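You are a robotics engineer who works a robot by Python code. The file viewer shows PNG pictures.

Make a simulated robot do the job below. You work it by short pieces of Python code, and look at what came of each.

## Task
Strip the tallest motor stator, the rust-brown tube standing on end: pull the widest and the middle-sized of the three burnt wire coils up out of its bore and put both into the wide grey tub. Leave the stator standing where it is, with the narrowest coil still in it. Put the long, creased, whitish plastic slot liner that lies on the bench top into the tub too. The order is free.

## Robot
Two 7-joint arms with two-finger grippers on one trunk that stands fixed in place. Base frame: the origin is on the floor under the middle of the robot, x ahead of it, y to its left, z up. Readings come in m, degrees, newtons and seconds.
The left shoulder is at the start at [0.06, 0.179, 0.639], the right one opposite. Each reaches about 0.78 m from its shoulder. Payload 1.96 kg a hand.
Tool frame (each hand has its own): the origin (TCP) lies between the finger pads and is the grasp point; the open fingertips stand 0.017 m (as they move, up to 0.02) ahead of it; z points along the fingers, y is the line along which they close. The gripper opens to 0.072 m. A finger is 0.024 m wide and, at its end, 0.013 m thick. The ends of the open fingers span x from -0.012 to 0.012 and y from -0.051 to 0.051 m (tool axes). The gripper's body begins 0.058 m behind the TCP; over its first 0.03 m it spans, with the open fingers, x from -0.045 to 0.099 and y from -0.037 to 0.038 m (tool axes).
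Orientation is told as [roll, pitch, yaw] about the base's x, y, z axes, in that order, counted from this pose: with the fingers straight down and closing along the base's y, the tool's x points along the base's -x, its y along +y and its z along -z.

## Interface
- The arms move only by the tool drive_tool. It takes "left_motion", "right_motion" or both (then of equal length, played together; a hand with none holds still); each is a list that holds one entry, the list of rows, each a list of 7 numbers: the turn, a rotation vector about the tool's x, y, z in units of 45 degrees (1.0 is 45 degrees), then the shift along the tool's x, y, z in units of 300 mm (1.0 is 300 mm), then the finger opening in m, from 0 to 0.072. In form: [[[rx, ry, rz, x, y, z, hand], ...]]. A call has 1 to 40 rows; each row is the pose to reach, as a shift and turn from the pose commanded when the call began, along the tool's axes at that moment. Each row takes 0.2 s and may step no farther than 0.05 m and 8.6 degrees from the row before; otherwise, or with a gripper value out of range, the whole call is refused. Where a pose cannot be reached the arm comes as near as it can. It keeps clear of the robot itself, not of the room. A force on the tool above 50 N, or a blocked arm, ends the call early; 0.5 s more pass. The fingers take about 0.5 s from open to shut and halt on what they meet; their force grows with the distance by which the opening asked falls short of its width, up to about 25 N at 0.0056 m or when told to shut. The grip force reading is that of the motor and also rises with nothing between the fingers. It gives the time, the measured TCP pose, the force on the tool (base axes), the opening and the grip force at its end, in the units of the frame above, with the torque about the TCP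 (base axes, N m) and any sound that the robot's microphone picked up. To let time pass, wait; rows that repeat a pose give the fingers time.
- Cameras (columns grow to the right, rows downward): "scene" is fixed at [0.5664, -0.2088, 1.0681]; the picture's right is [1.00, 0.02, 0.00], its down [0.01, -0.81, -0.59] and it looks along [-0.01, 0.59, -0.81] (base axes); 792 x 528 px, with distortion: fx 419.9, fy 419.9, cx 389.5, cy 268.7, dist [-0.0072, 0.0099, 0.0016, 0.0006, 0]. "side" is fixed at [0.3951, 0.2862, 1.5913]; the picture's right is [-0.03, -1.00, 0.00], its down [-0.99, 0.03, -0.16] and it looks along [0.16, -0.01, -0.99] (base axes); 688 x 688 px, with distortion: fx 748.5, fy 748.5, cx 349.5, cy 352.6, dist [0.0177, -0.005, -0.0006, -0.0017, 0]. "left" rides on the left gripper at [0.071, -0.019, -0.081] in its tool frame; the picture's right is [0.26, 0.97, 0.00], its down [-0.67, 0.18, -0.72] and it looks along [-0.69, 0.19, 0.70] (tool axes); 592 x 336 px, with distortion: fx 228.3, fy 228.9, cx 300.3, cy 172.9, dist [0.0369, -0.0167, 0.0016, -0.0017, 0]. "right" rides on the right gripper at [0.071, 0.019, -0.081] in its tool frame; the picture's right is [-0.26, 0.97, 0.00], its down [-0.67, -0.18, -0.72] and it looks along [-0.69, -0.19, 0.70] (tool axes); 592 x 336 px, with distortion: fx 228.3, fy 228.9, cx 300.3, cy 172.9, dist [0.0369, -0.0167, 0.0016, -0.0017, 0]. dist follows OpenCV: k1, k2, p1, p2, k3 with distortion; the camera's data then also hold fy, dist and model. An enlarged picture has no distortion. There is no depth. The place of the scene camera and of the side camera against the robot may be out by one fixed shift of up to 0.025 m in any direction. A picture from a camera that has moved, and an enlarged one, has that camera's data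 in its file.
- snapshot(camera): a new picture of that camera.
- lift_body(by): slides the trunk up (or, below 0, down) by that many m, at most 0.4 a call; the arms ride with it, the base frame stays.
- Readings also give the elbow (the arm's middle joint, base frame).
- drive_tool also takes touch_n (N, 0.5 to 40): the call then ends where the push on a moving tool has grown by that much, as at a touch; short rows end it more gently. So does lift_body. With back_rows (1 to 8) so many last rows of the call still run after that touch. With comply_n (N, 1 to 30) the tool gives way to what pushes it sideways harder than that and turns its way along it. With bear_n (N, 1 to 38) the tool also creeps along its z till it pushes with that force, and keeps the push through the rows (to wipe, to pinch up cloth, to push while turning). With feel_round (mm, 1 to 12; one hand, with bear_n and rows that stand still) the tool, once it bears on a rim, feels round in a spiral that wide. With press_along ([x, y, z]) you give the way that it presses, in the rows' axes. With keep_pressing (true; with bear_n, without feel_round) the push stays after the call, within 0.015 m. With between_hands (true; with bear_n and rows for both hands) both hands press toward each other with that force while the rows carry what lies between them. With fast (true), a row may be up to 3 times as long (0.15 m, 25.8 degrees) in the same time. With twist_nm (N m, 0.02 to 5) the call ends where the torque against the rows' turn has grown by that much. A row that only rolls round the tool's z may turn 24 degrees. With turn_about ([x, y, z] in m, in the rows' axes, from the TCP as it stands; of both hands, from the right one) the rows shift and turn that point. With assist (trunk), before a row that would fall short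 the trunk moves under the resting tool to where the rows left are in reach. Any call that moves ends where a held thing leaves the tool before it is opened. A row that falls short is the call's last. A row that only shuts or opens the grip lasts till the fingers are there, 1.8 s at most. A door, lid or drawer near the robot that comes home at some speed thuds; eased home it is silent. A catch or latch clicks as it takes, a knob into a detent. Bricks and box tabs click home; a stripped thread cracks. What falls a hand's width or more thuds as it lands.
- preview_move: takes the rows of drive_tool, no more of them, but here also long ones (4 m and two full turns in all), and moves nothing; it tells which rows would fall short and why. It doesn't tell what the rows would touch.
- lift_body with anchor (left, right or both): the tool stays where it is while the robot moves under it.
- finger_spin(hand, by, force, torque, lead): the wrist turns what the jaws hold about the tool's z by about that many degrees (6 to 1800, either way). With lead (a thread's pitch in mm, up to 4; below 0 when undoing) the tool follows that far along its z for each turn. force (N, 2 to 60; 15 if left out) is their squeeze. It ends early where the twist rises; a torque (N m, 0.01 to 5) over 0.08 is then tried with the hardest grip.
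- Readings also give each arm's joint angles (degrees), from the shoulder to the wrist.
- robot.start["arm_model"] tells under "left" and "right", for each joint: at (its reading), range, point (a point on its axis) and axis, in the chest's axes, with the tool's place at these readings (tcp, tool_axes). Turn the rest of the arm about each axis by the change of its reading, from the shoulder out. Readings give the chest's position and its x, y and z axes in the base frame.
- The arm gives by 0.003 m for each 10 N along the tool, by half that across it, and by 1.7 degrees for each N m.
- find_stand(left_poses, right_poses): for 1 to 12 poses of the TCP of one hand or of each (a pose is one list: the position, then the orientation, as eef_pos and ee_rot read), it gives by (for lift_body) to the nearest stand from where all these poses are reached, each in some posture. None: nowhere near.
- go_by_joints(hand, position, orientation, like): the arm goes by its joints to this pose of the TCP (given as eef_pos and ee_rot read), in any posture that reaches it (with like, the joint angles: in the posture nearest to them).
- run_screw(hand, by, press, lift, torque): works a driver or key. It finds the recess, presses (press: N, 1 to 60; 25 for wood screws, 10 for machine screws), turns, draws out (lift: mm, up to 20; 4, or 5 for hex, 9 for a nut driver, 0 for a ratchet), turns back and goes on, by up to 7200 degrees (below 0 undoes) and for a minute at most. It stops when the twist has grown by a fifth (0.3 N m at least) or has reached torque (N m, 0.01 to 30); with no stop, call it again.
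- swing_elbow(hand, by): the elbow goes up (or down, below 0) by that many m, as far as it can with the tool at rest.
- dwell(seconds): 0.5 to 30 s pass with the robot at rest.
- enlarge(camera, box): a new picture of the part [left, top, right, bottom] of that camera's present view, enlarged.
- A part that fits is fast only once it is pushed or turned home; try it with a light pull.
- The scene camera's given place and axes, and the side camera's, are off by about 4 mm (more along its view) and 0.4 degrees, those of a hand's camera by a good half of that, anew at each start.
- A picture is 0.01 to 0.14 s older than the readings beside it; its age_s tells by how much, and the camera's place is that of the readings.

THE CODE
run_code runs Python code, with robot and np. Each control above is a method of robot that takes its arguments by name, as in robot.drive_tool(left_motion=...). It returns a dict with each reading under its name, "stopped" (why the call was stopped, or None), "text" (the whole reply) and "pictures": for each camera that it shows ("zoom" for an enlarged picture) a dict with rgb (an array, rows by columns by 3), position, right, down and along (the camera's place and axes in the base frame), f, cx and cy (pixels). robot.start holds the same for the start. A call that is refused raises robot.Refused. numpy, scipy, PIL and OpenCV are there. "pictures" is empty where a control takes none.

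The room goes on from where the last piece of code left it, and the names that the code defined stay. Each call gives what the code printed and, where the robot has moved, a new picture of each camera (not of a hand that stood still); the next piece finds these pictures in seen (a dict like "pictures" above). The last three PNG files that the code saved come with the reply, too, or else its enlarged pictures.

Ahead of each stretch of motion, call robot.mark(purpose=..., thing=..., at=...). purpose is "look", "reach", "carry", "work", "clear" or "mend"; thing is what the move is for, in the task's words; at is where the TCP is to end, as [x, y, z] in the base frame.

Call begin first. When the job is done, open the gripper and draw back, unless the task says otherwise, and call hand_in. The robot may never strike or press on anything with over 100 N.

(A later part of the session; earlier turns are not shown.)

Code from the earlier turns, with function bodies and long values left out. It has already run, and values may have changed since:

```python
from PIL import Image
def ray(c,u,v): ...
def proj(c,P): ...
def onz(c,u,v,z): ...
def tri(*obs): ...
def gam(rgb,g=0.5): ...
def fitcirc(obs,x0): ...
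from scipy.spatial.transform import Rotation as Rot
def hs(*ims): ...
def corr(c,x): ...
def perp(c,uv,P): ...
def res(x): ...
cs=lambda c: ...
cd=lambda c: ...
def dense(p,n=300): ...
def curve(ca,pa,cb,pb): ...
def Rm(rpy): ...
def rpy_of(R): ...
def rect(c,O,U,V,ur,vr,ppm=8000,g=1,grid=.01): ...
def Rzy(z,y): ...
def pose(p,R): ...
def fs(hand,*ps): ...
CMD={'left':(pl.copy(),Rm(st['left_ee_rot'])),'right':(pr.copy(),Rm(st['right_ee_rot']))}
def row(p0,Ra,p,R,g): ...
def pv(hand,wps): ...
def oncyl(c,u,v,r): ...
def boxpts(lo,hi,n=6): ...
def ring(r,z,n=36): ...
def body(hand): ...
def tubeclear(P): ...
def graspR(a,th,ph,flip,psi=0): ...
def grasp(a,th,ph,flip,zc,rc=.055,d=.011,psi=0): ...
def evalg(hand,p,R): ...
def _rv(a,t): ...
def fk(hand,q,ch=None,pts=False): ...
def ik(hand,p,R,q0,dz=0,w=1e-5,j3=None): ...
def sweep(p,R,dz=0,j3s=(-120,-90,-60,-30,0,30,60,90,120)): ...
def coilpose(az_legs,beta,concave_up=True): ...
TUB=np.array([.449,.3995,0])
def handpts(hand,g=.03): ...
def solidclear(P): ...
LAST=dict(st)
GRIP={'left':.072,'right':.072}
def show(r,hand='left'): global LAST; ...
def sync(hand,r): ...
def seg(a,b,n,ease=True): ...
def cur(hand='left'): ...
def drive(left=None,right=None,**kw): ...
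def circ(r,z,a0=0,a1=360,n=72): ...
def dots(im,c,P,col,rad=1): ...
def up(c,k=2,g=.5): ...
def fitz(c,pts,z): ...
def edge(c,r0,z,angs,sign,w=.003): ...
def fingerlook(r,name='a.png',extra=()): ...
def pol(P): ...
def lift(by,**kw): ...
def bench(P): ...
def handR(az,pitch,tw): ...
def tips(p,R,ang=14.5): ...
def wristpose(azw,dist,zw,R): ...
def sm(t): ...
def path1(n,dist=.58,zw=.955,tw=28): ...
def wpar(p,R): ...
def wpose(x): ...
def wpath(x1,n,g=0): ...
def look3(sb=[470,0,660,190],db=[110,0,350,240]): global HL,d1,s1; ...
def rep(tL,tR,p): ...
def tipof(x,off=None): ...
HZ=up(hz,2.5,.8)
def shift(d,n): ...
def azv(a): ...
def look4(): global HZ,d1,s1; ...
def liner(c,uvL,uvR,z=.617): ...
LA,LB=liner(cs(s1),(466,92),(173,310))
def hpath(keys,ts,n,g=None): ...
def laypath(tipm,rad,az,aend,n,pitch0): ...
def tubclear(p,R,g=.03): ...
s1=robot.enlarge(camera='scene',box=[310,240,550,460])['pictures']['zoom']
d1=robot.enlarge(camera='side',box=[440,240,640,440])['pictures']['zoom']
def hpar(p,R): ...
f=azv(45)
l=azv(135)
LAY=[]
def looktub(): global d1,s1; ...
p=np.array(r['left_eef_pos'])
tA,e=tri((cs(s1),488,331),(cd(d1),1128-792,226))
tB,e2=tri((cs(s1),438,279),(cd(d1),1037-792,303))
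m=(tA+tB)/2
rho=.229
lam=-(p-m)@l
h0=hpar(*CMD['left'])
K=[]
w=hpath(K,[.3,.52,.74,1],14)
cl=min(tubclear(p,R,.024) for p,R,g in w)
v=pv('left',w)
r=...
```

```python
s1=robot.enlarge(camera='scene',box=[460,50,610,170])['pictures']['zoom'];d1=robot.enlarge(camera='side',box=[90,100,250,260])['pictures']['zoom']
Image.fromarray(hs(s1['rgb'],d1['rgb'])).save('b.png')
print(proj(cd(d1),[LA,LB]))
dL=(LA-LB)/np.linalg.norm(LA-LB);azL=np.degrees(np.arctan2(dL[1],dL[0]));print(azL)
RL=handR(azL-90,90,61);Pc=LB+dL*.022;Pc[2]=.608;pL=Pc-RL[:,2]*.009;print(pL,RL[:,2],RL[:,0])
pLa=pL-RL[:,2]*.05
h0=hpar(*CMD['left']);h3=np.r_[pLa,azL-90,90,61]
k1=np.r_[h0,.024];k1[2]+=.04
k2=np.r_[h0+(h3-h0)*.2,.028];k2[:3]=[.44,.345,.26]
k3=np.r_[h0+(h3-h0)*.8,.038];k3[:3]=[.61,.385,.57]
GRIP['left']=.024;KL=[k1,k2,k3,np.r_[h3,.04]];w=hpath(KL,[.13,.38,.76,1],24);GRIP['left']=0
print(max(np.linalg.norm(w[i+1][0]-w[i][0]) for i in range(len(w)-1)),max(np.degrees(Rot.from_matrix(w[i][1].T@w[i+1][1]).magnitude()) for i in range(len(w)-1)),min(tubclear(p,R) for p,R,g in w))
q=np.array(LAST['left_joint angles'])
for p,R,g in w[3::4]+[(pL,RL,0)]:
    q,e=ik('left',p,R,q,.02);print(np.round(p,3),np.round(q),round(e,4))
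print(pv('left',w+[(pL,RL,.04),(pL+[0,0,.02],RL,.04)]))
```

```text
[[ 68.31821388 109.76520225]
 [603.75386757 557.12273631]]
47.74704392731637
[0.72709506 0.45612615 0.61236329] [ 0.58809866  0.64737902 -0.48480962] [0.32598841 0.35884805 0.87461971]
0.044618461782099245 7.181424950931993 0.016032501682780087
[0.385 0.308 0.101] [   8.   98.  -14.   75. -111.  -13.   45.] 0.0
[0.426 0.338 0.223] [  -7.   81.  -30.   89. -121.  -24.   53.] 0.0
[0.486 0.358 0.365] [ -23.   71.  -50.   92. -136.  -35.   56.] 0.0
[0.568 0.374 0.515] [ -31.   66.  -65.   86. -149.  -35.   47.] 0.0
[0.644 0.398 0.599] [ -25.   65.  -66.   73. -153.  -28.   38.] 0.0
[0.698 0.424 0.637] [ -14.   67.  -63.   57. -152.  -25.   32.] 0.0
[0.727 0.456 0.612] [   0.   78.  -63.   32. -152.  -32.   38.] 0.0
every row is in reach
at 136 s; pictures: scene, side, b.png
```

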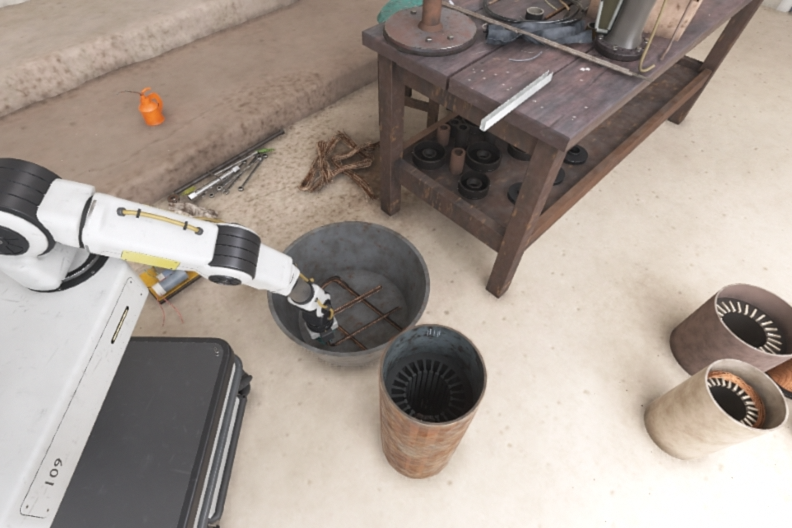

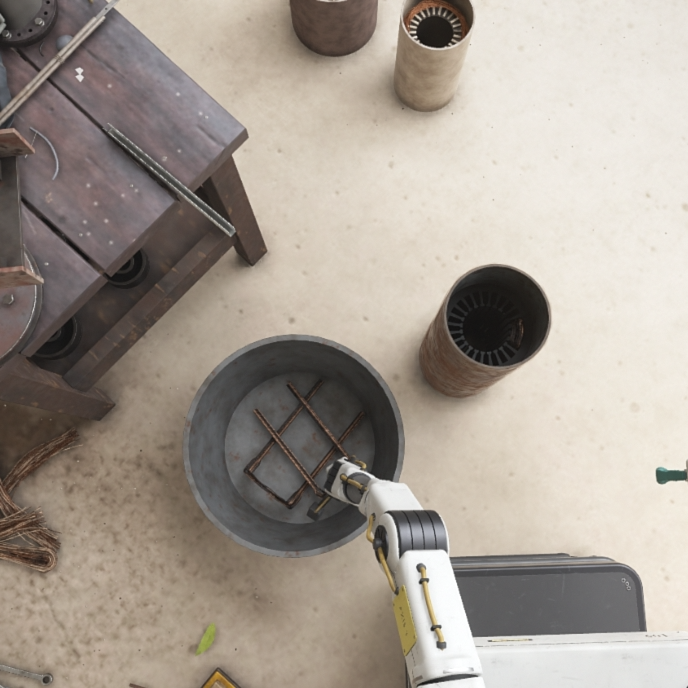

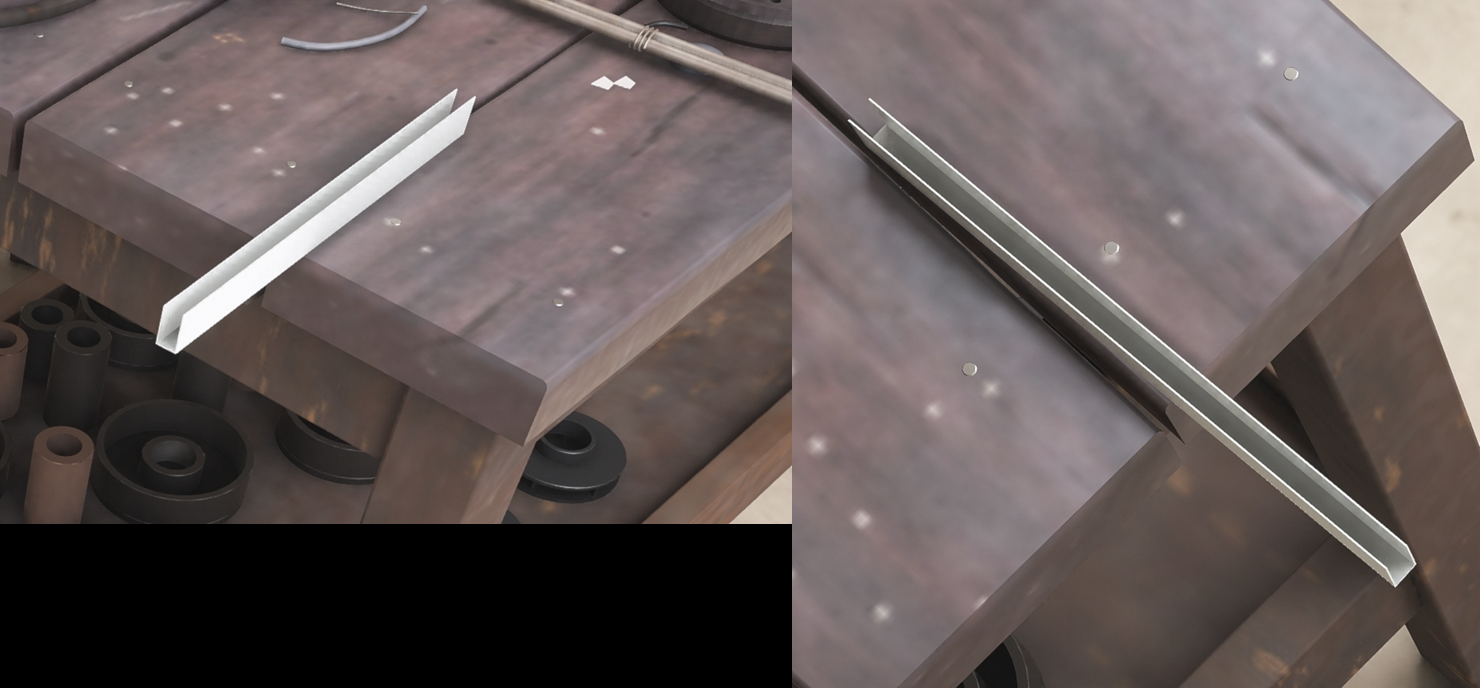

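```python
c=cur();robot.mark(purpose='clear',thing='middle-sized coil',at=c[0].tolist())
r=drive(left=[(c[0],c[1],.024)])
w=hpath(KL,[.13,.38,.76,1],24)
robot.mark(purpose='reach',thing='slot liner',at=pL.tolist())
r=drive(left=w);print(pLa)
p,R=np.array(r['left_eef_pos']),Rm(r['left_ee_rot'])
def lookL():
    global s1,HZ
    s1=robot.enlarge(camera='scene',box=[410,50,590,190])['pictures']['zoom']
    HZ=up(robot.enlarge(camera='left',box=[150,0,450,260])['pictures']['zoom'],2,.9);im=HZ['rgb'].copy()
    dots(im,HZ,np.linspace(LB,LA,24),(255,0,0),2)
    Image.fromarray(im).save('a.png');Image.fromarray(s1['rgb']).save('b.png')
lookL()
```

```text
t 136.8 stopped None
{'left_eef_pos': [0.3824, 0.3088, 0.0424], 'left_ee_rot': [2.0, -0.2, -59.9], 'left_force': [-0.5, -0.6, -0.3], 'left_mean force': [-0.05, -0.36, -0.41], 'left_moment': [0.02, 0.02, -0.03], 'left_finger_gap': 0.024, 'left_gripper_force': 0.1, 'left_joint angles': [6.0, 114.1, -19.8, 55.6, -111.5, -18.4, 55.6], 'left_elbow': [0.2908, 0.217, 0.5171], "left joints allow a turn about the tool's z of": [260.0, 0.0], 'chest position': [0.0005, 0.0004, 0.6591]}
["left joints allow a turn about the tool's z of: [260.0, 0.0]"]
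t 142.0 stopped None
{'left_eef_pos': [0.6984, 0.4255, 0.6358], 'left_ee_rot': [0.0, 60.7, -131.7], 'left_force': [0.4, -0.8, -0.4], 'left_moment': [-0.01, 0.0, -0.02], 'left_finger_gap': 0.039, 'left_gripper_force': 0.0, 'left_joint angles': [-15.7, 70.8, -71.3, 56.6, -138.4, -27.3, 25.7], 'left_elbow': [0.3173, 0.1395, 0.7348], "left joints allow a turn about the tool's z of": [210.0, -160.0], 'chest position': [0.0021, -0.0003, 0.6576]}
["left joints allow a turn about the tool's z of: [210.0, -160.0]"]
[0.69769013 0.4237572  0.63660377]
at 142 s; pictures: scene, left, side, a.png, b.png
```

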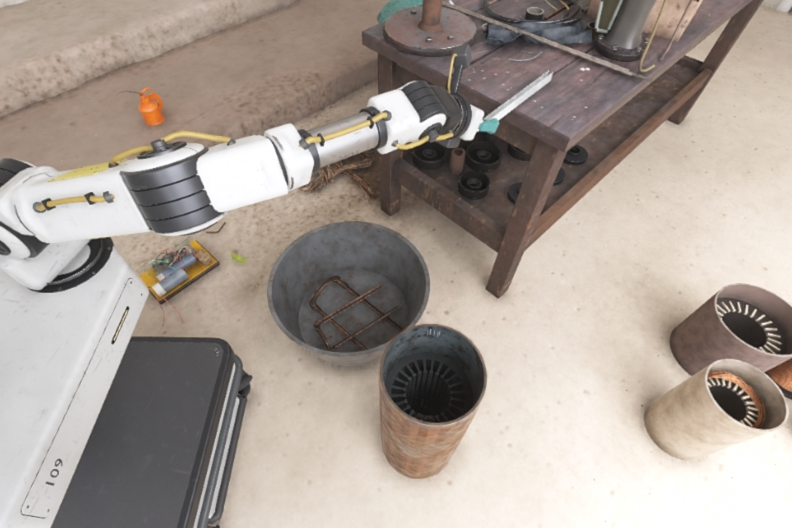

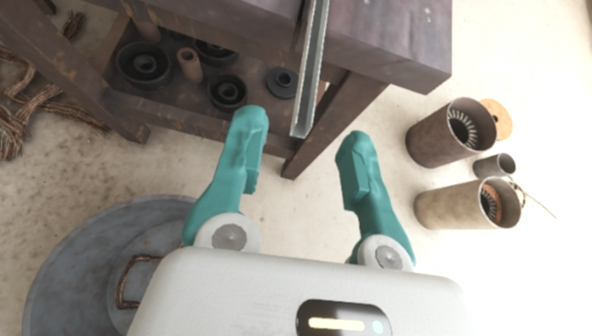

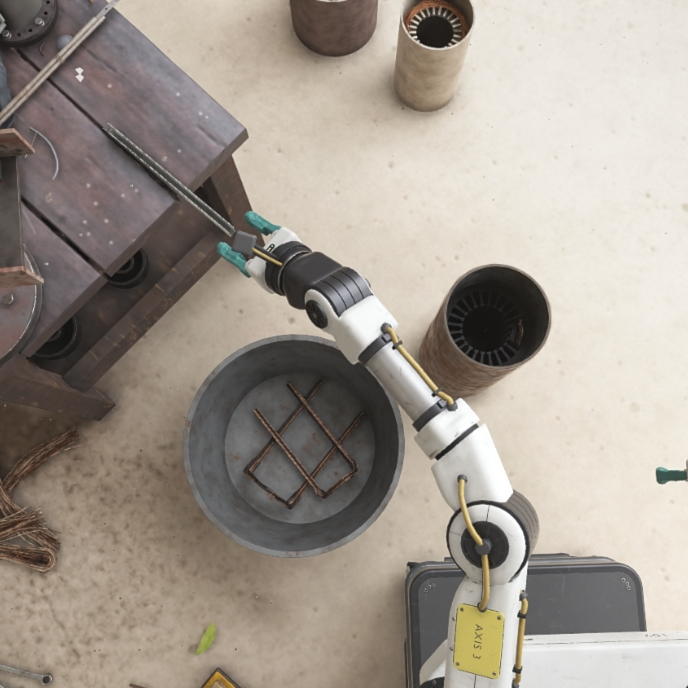

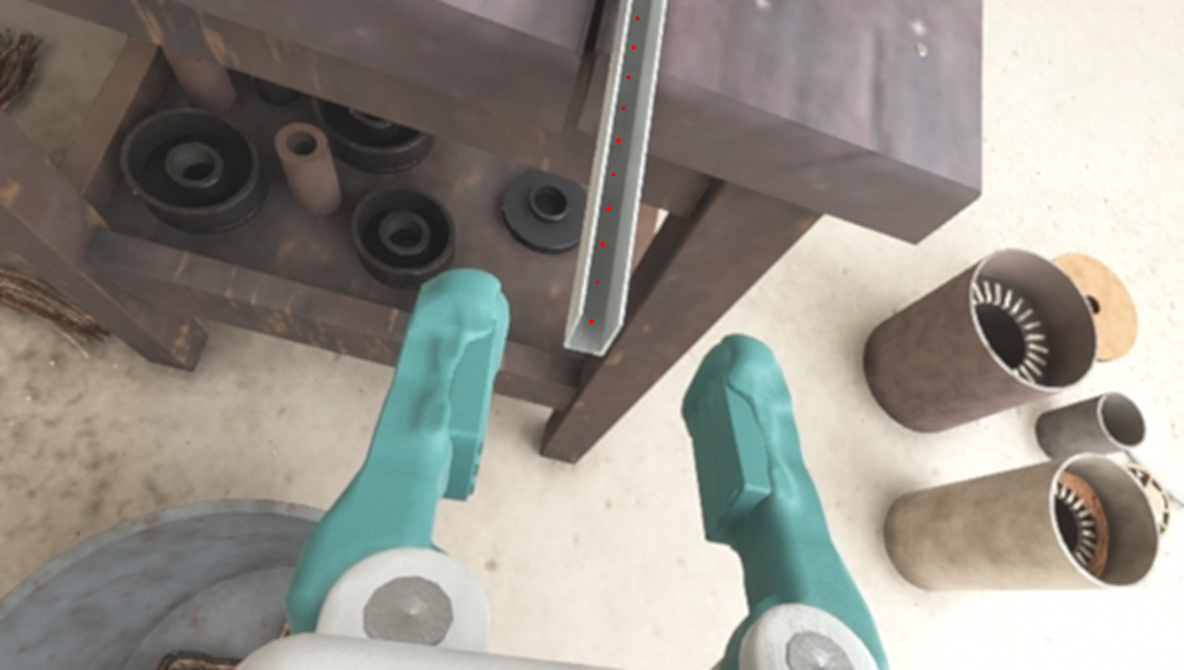

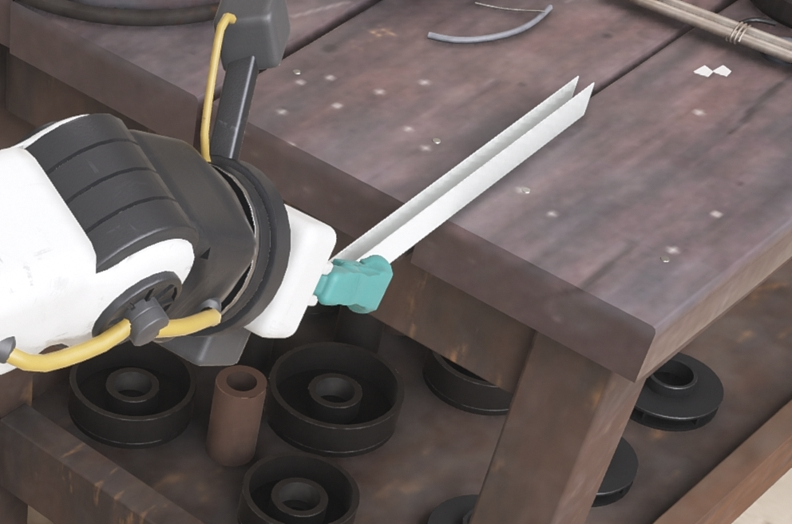

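```python
pL2=pL+RL[:,1]*.001
w=seg(cur(),(pL2,RL,.03),5)+[(pL2,RL,.004)]
r=drive(left=w);lookL()
```

```text
t 145.0 stopped None
{'left_eef_pos': [0.7279, 0.457, 0.6128], 'left_ee_rot': [0.0, 61.0, -131.9], 'left_force': [-0.3, -1.0, -0.6], 'left_moment': [0.02, -0.01, 0.02], 'left_finger_gap': 0.0099, 'left_gripper_force': 22.2, 'left_joint angles': [-0.4, 80.6, -74.2, 31.0, -138.5, -34.1, 35.0], 'left_elbow': [0.329, 0.2131, 0.6944], "left joints allow a turn about the tool's z of": [210.0, -140.0], 'chest position': [0.0021, -0.0002, 0.6576]}
["left joints allow a turn about the tool's z of: [210.0, -140.0]"]
at 145 s; pictures: scene, left, side, a.png, b.png
```

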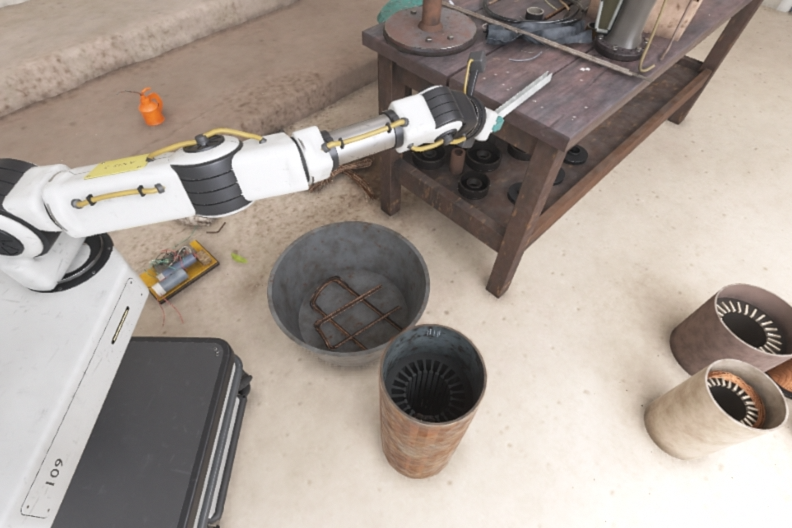

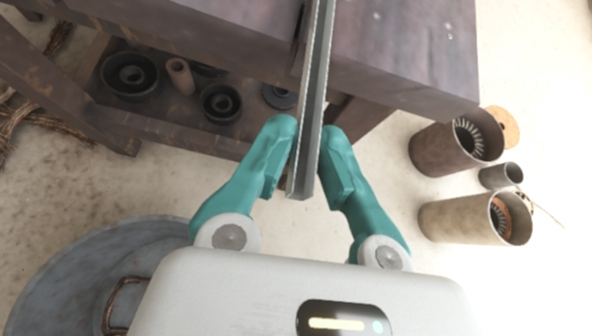

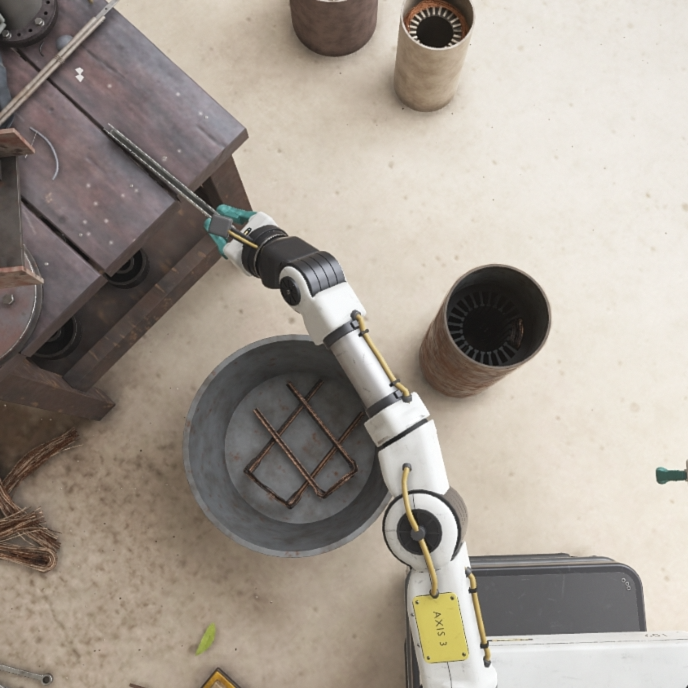

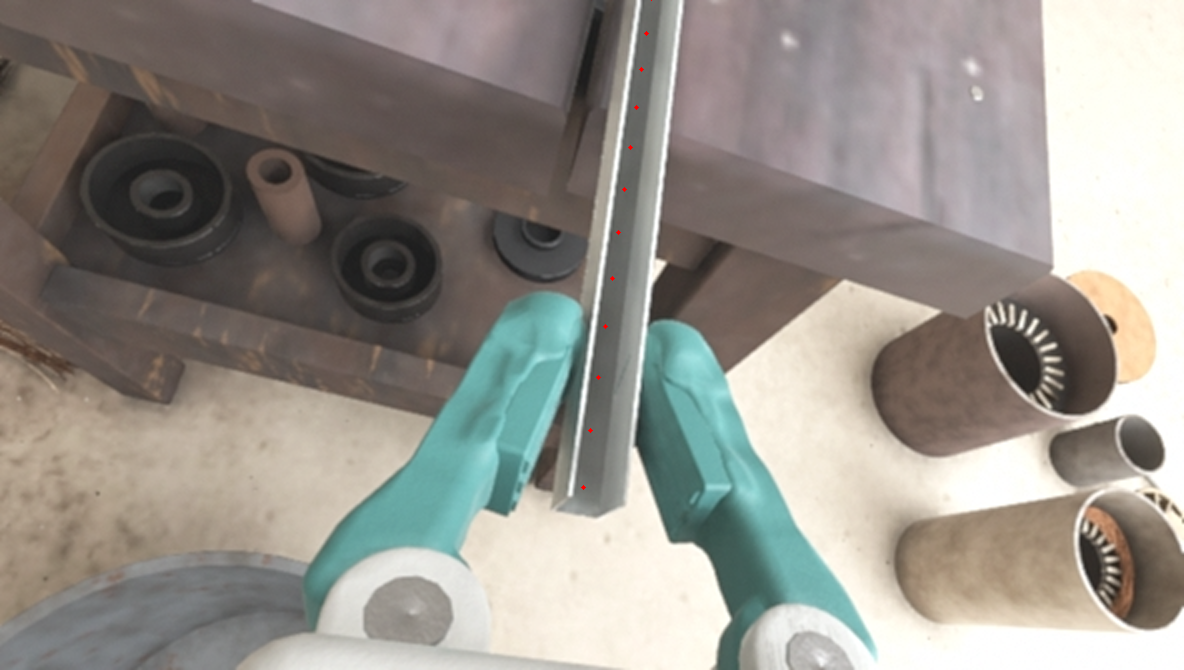

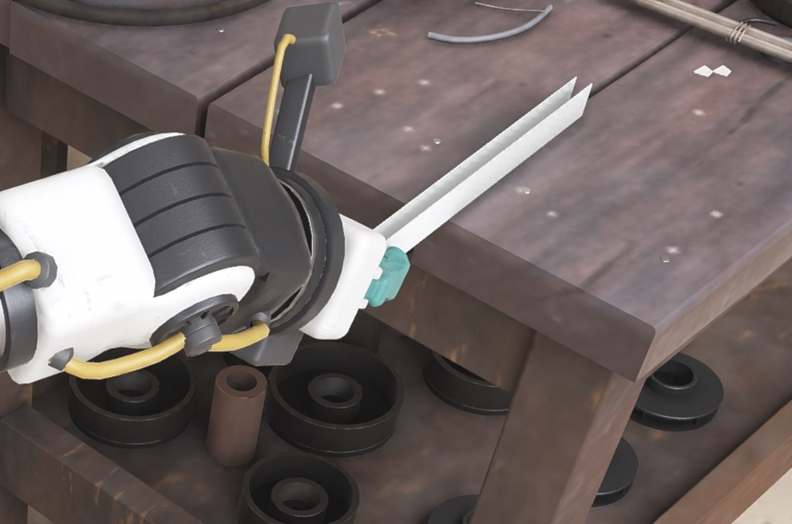

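```python
p,R=CMD['left']
lin=np.array([LA,LA-[0,0,.0185],LB,LB-[0,0,.0185]]);linT=(lin-p)@R
h0=hpar(p,R);fz=azv(40)
k1=h0.copy();k1[:3]+=[-.015,-.008,.015]
k2=h0.copy();k2[:3]=[.555,.395,.625];k2[3]-=3
k4=np.r_[TUB-fz*.062+[0,0,.115],-50,90,39]
k3=k4.copy();k3[:3]+=[.004,0,.16];k3[5]=42
w=hpath([k1,k2,k3,k4],[.1,.36,.76,1],28)
for p,R,g in w[1::2]:
    P=linT@R.T+p;print(np.round(p,3),'far n %.3f z %.3f'%(bench(P[1])[1],P[1][2]),'r %.3f'%np.linalg.norm((P[1]-TUB)[:2]),round(tubclear(p,R),3))
print(max(np.linalg.norm(w[i+1][0]-w[i][0]) for i in range(len(w)-1)));print(pv('left',w))
```

```text
[0.719 0.451 0.624] far n 0.126 z 0.611 r 0.465 0.435
[0.698 0.441 0.627] far n 0.104 z 0.613 r 0.441 0.435
[0.653 0.426 0.627] far n 0.062 z 0.613 r 0.396 0.432
[0.601 0.409 0.626] far n 0.013 z 0.612 r 0.343 0.431
[0.556 0.395 0.625] far n -0.028 z 0.611 r 0.299 0.434
[0.521 0.386 0.604] far n -0.059 z 0.585 r 0.265 0.419
[0.486 0.378 0.549] far n -0.092 z 0.518 r 0.229 0.374
[0.453 0.37  0.474] far n -0.124 z 0.425 r 0.195 0.311
[0.427 0.364 0.391] far n -0.151 z 0.326 r 0.166 0.238
[0.41  0.36  0.314] far n -0.171 z 0.236 r 0.146 0.167
[0.405 0.36  0.255] far n -0.177 z 0.170 r 0.139 0.114
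[0.403 0.36  0.192] far n -0.180 z 0.103 r 0.136 0.069
[0.402 0.36  0.138] far n -0.183 z 0.046 r 0.133 0.036
[0.402 0.36  0.115] far n -0.183 z 0.022 r 0.132 0.03
0.043826283386449005
every row is in reach
at 145 s; pictures: scene, side
```

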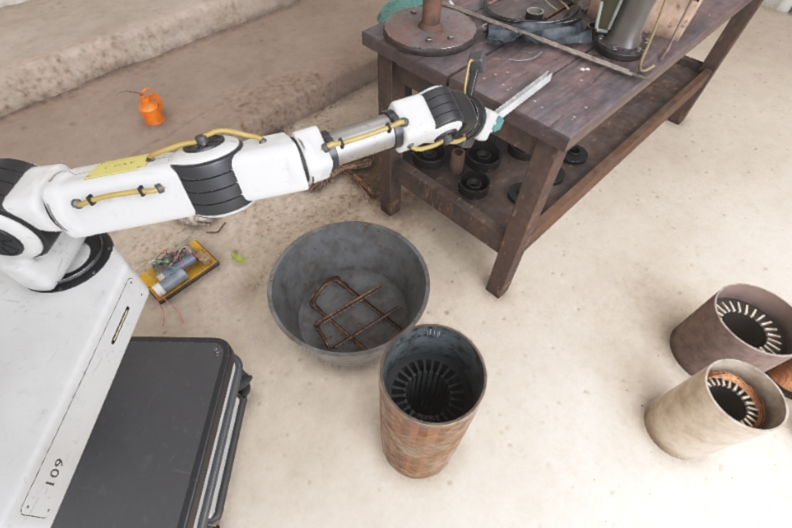

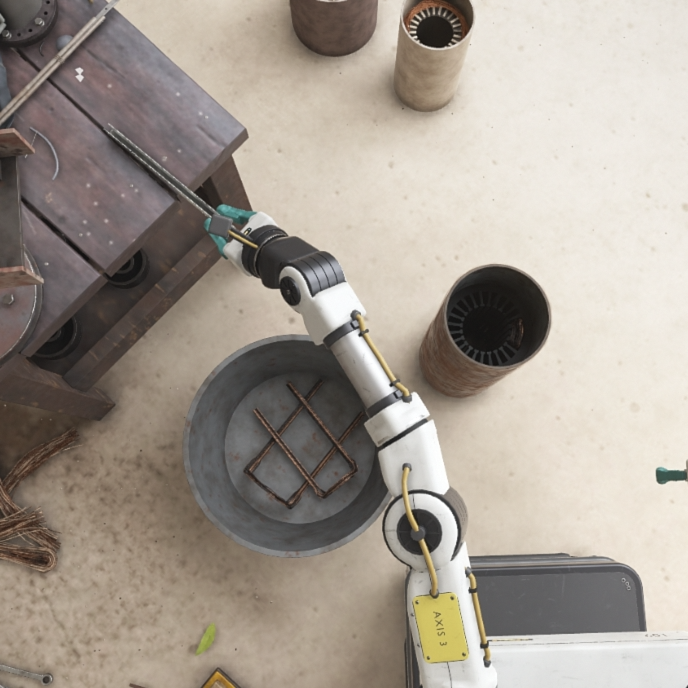

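```python
k1[2]+=.005;k2[2]+=.005;k4[2]=.112
w=hpath([k1,k2,k3,k4],[.1,.36,.76,1],28)
robot.mark(purpose='carry',thing='slot liner, into the grey tub',at=k4[:3].tolist())
r=drive(left=w);looktub()
```

```text
t 151.5 stopped None
{'left_eef_pos': [0.3994, 0.3599, 0.1102], 'left_ee_rot': [-0.4, 39.1, -140.0], 'left_force': [-0.1, 0.2, -1.1], 'left_moment': [0.0, -0.03, 0.01], 'left_finger_gap': 0.0099, 'left_gripper_force': 21.7, 'left_joint angles': [12.2, 102.0, -8.4, 82.8, -161.7, 40.3, 14.6], 'left_elbow': [0.3099, 0.2387, 0.5676], "left joints allow a turn about the tool's z of": [90.0, -170.0], 'chest position': [0.0017, -0.0002, 0.6571]}
["left joints allow a turn about the tool's z of: [90.0, -170.0]"]
at 152 s; pictures: scene, left, side, b.png
```

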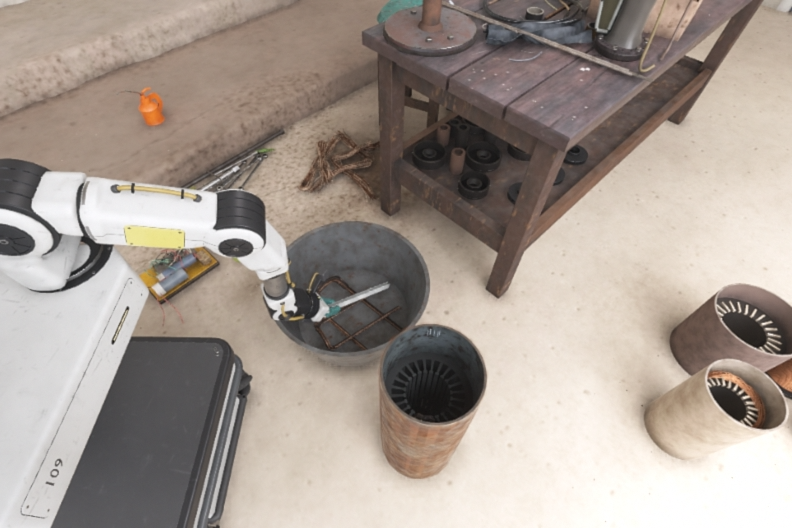

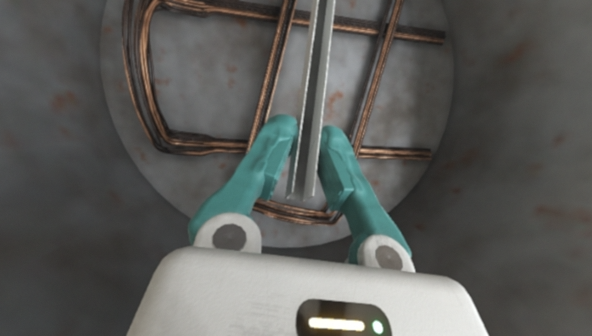

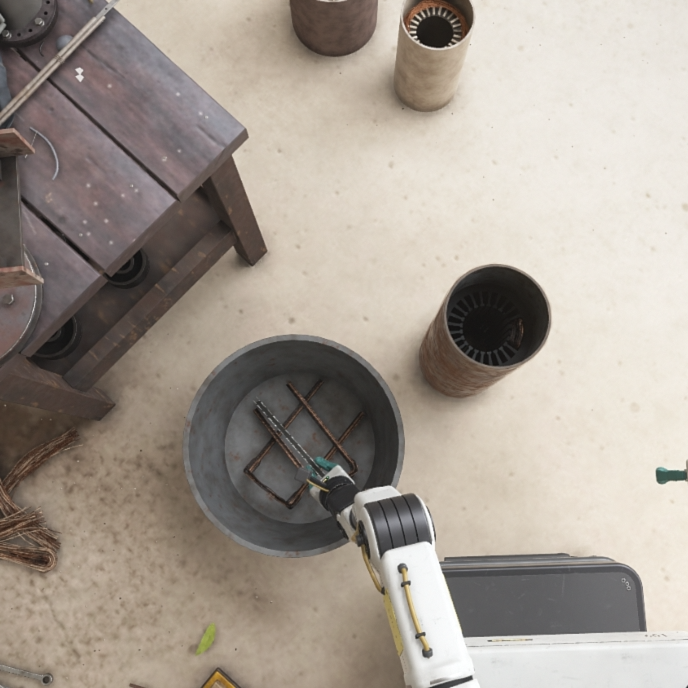

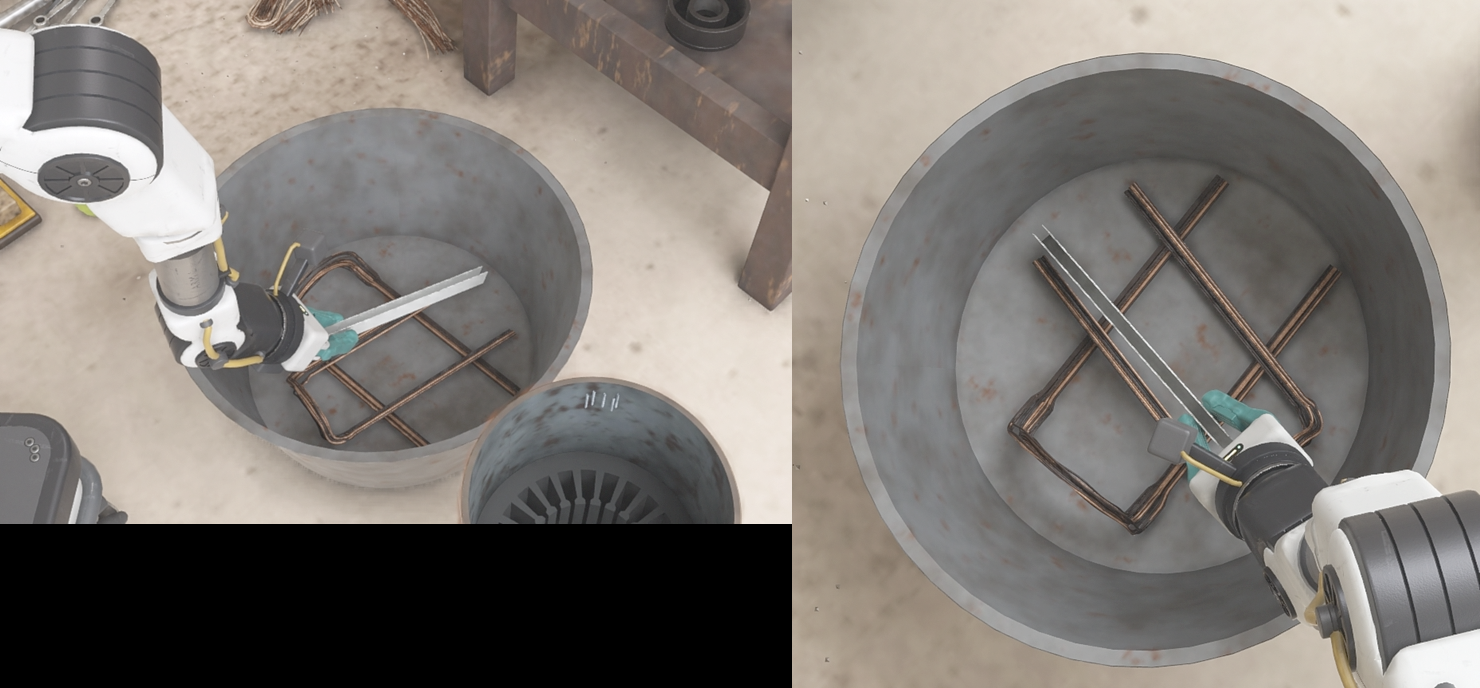

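```python
c=cur();h0=hpar(*CMD['left']);k=np.r_[h0,.072];k[:3]=[.40,.39,.36];k[5]=30
GRIP['left']=.035;w=hpath([k],[1],10);GRIP['left']=c[2];v=pv('left',w);print(v)
robot.mark(purpose='clear',thing='slot liner',at=k[:3].tolist())
r=drive(left=[(c[0],c[1],.035)])
if v.startswith('every'): r=drive(left=w)
looktub()
a=robot.enlarge(camera='scene',box=[370,315,500,445])['pictures']['zoom'];b=robot.enlarge(camera='side',box=[435,255,560,380])['pictures']['zoom']
Image.fromarray(hs(gam(a['rgb'],.6),gam(b['rgb'],.6))).save('a.png')
```

```text
left hand would fall short: row 3, 4, 5 (row 3: joint 5 at its end (1 is at the shoulder); short by 0.026 m and 1.0 degrees; another posture of the arm reaches the last pose; with assist the robot looks for a place from which the rows are in reach)
t 152.5 stopped None
{'left_eef_pos': [0.3995, 0.36, 0.1104], 'left_ee_rot': [0.3, 38.7, -139.6], 'left_force': [-0.4, 0.2, 0.2], 'left_mean force': [-0.03, -0.22, 0.08], 'left_moment': [0.0, 0.02, -0.01], 'left_finger_gap': 0.0351, 'left_gripper_force': 0.0, 'left_joint angles': [12.6, 101.7, -8.3, 82.9, -162.6, 40.0, 15.1], 'left_elbow': [0.3106, 0.2383, 0.5689], "left joints allow a turn about the tool's z of": [90.0, -170.0], 'chest position': [0.0017, -0.0002, 0.6571]}
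["left joints allow a turn about the tool's z of: [90.0, -170.0]"]
at 153 s; pictures: scene, left, side, b.png, a.png
```

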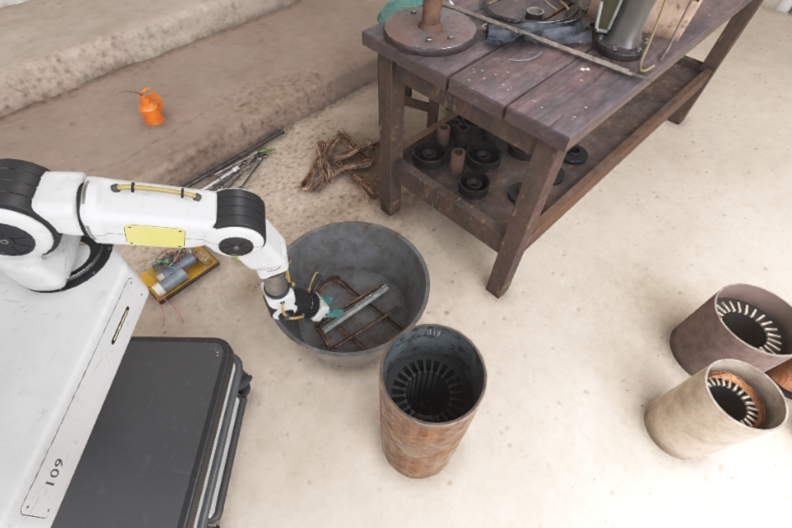

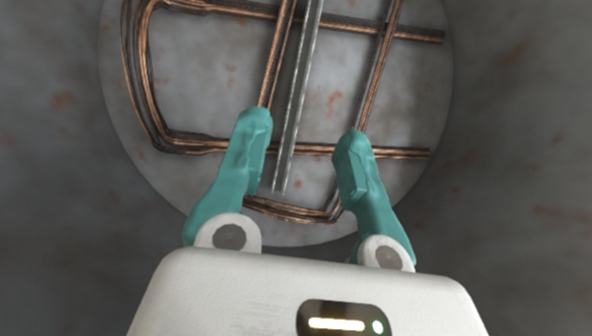

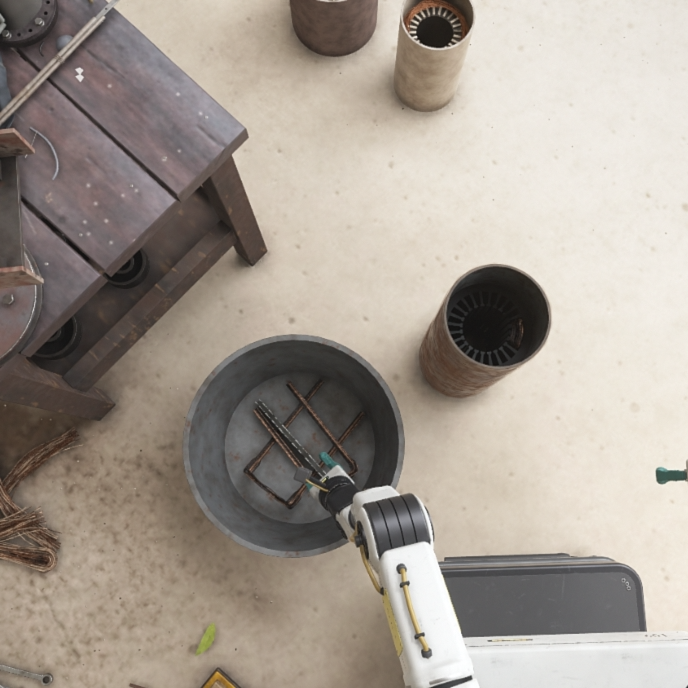

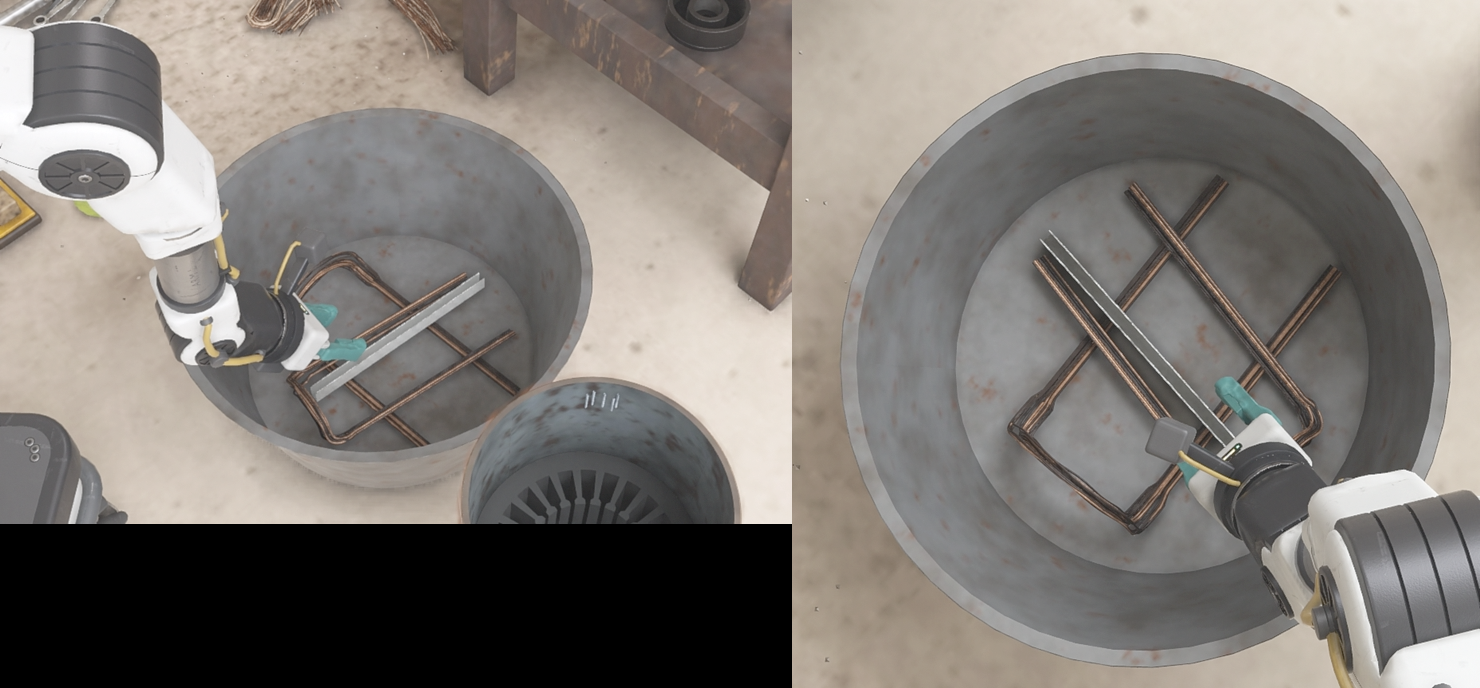

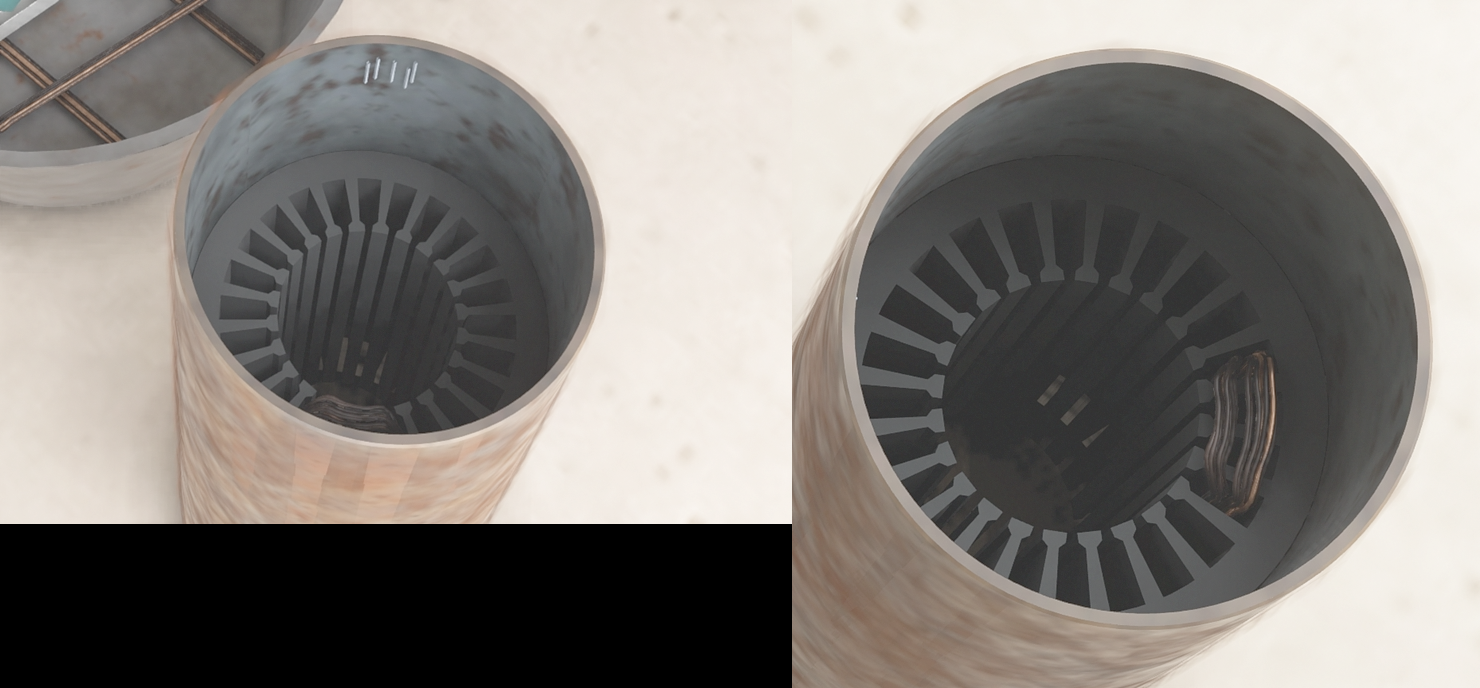

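```python
h0=hpar(*CMD['left']);k=np.r_[h0,.072];k[:3]+=[.01,0,.23];k[5]=46
w=hpath([k],[1],10);v=pv('left',w);print(v)
robot.mark(purpose='clear',thing='slot liner',at=k[:3].tolist())
if v.startswith('every'): r=drive(left=w)
else: r=lift(.23)
looktub()
```

```text
every row is in reach
t 155.0 stopped None
{'left_eef_pos': [0.4128, 0.361, 0.3405], 'left_ee_rot': [0.2, 45.7, -139.6], 'left_force': [0.7, 0.1, 0.0], 'left_moment': [-0.04, 0.05, 0.0], 'left_finger_gap': 0.0717, 'left_gripper_force': 0.1, 'left_joint angles': [10.3, 55.1, -9.3, 127.0, -163.3, 44.8, 11.1], 'left_elbow': [0.2957, 0.226, 0.786], "left joints allow a turn about the tool's z of": [180.0, -200.0], 'chest position': [0.0007, 0.0007, 0.6567]}
["left joints allow a turn about the tool's z of: [180.0, -200.0]"]
at 155 s; pictures: scene, left, side, b.png
```

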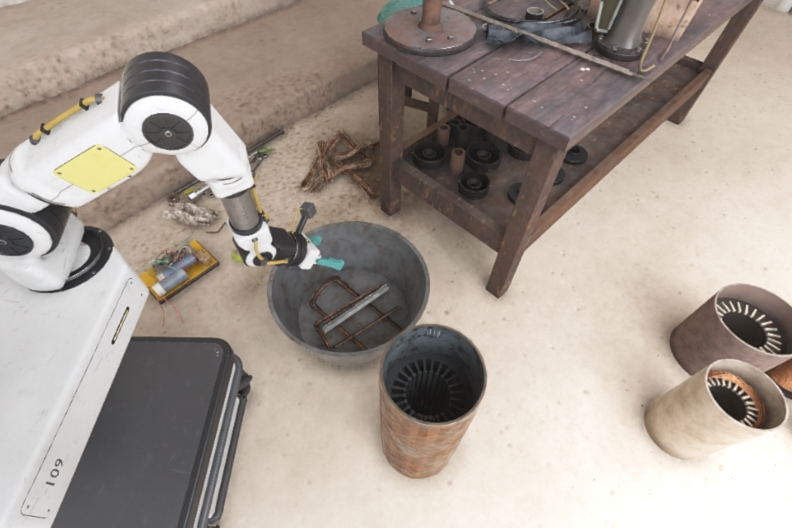

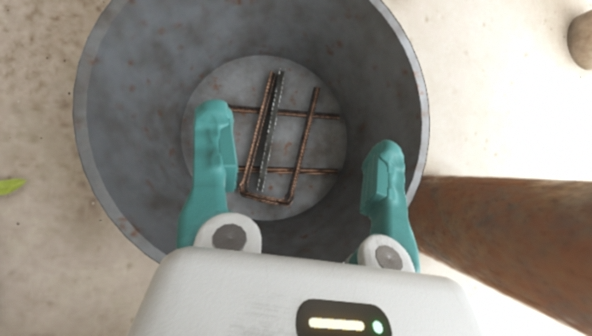

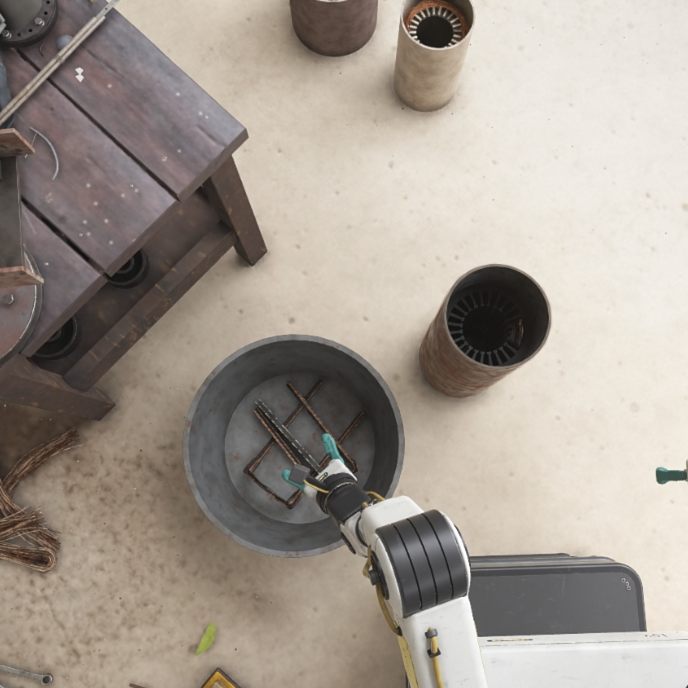

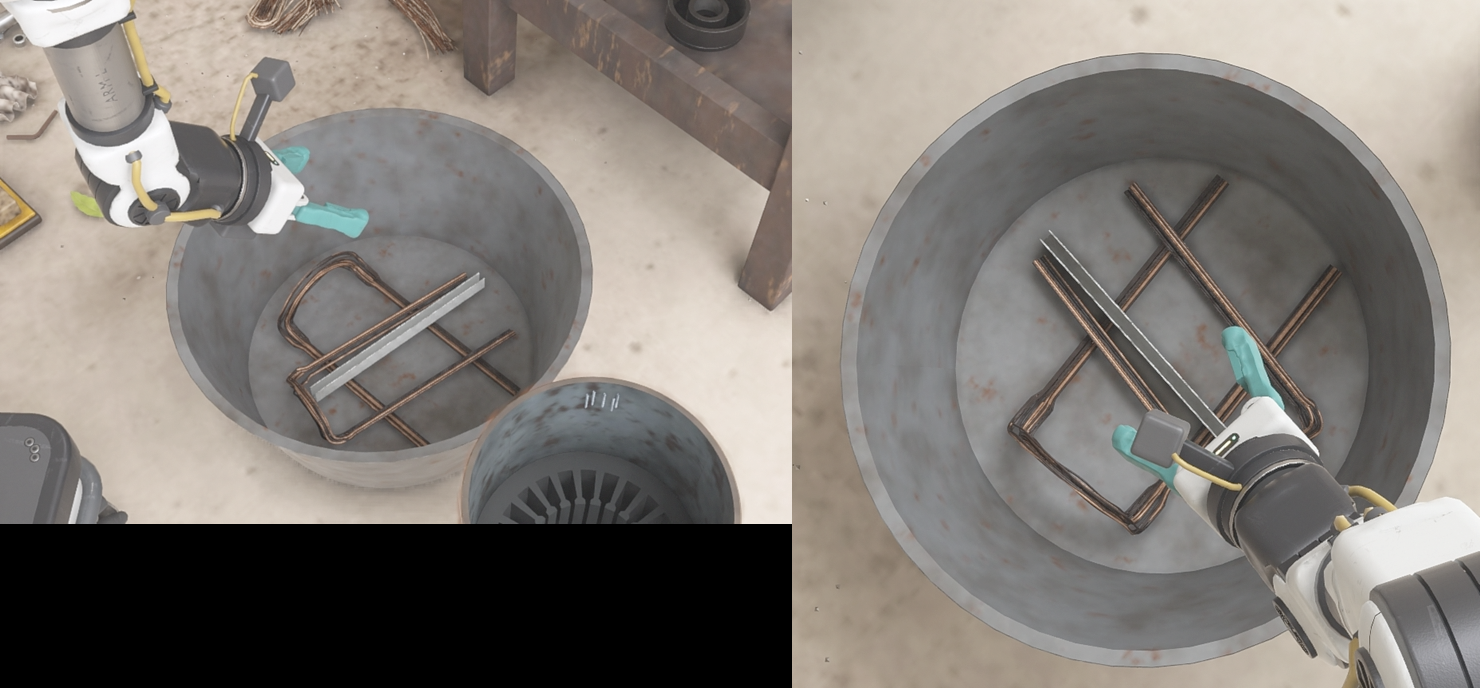

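Request:
hand_in()

```text
Handed in.
```

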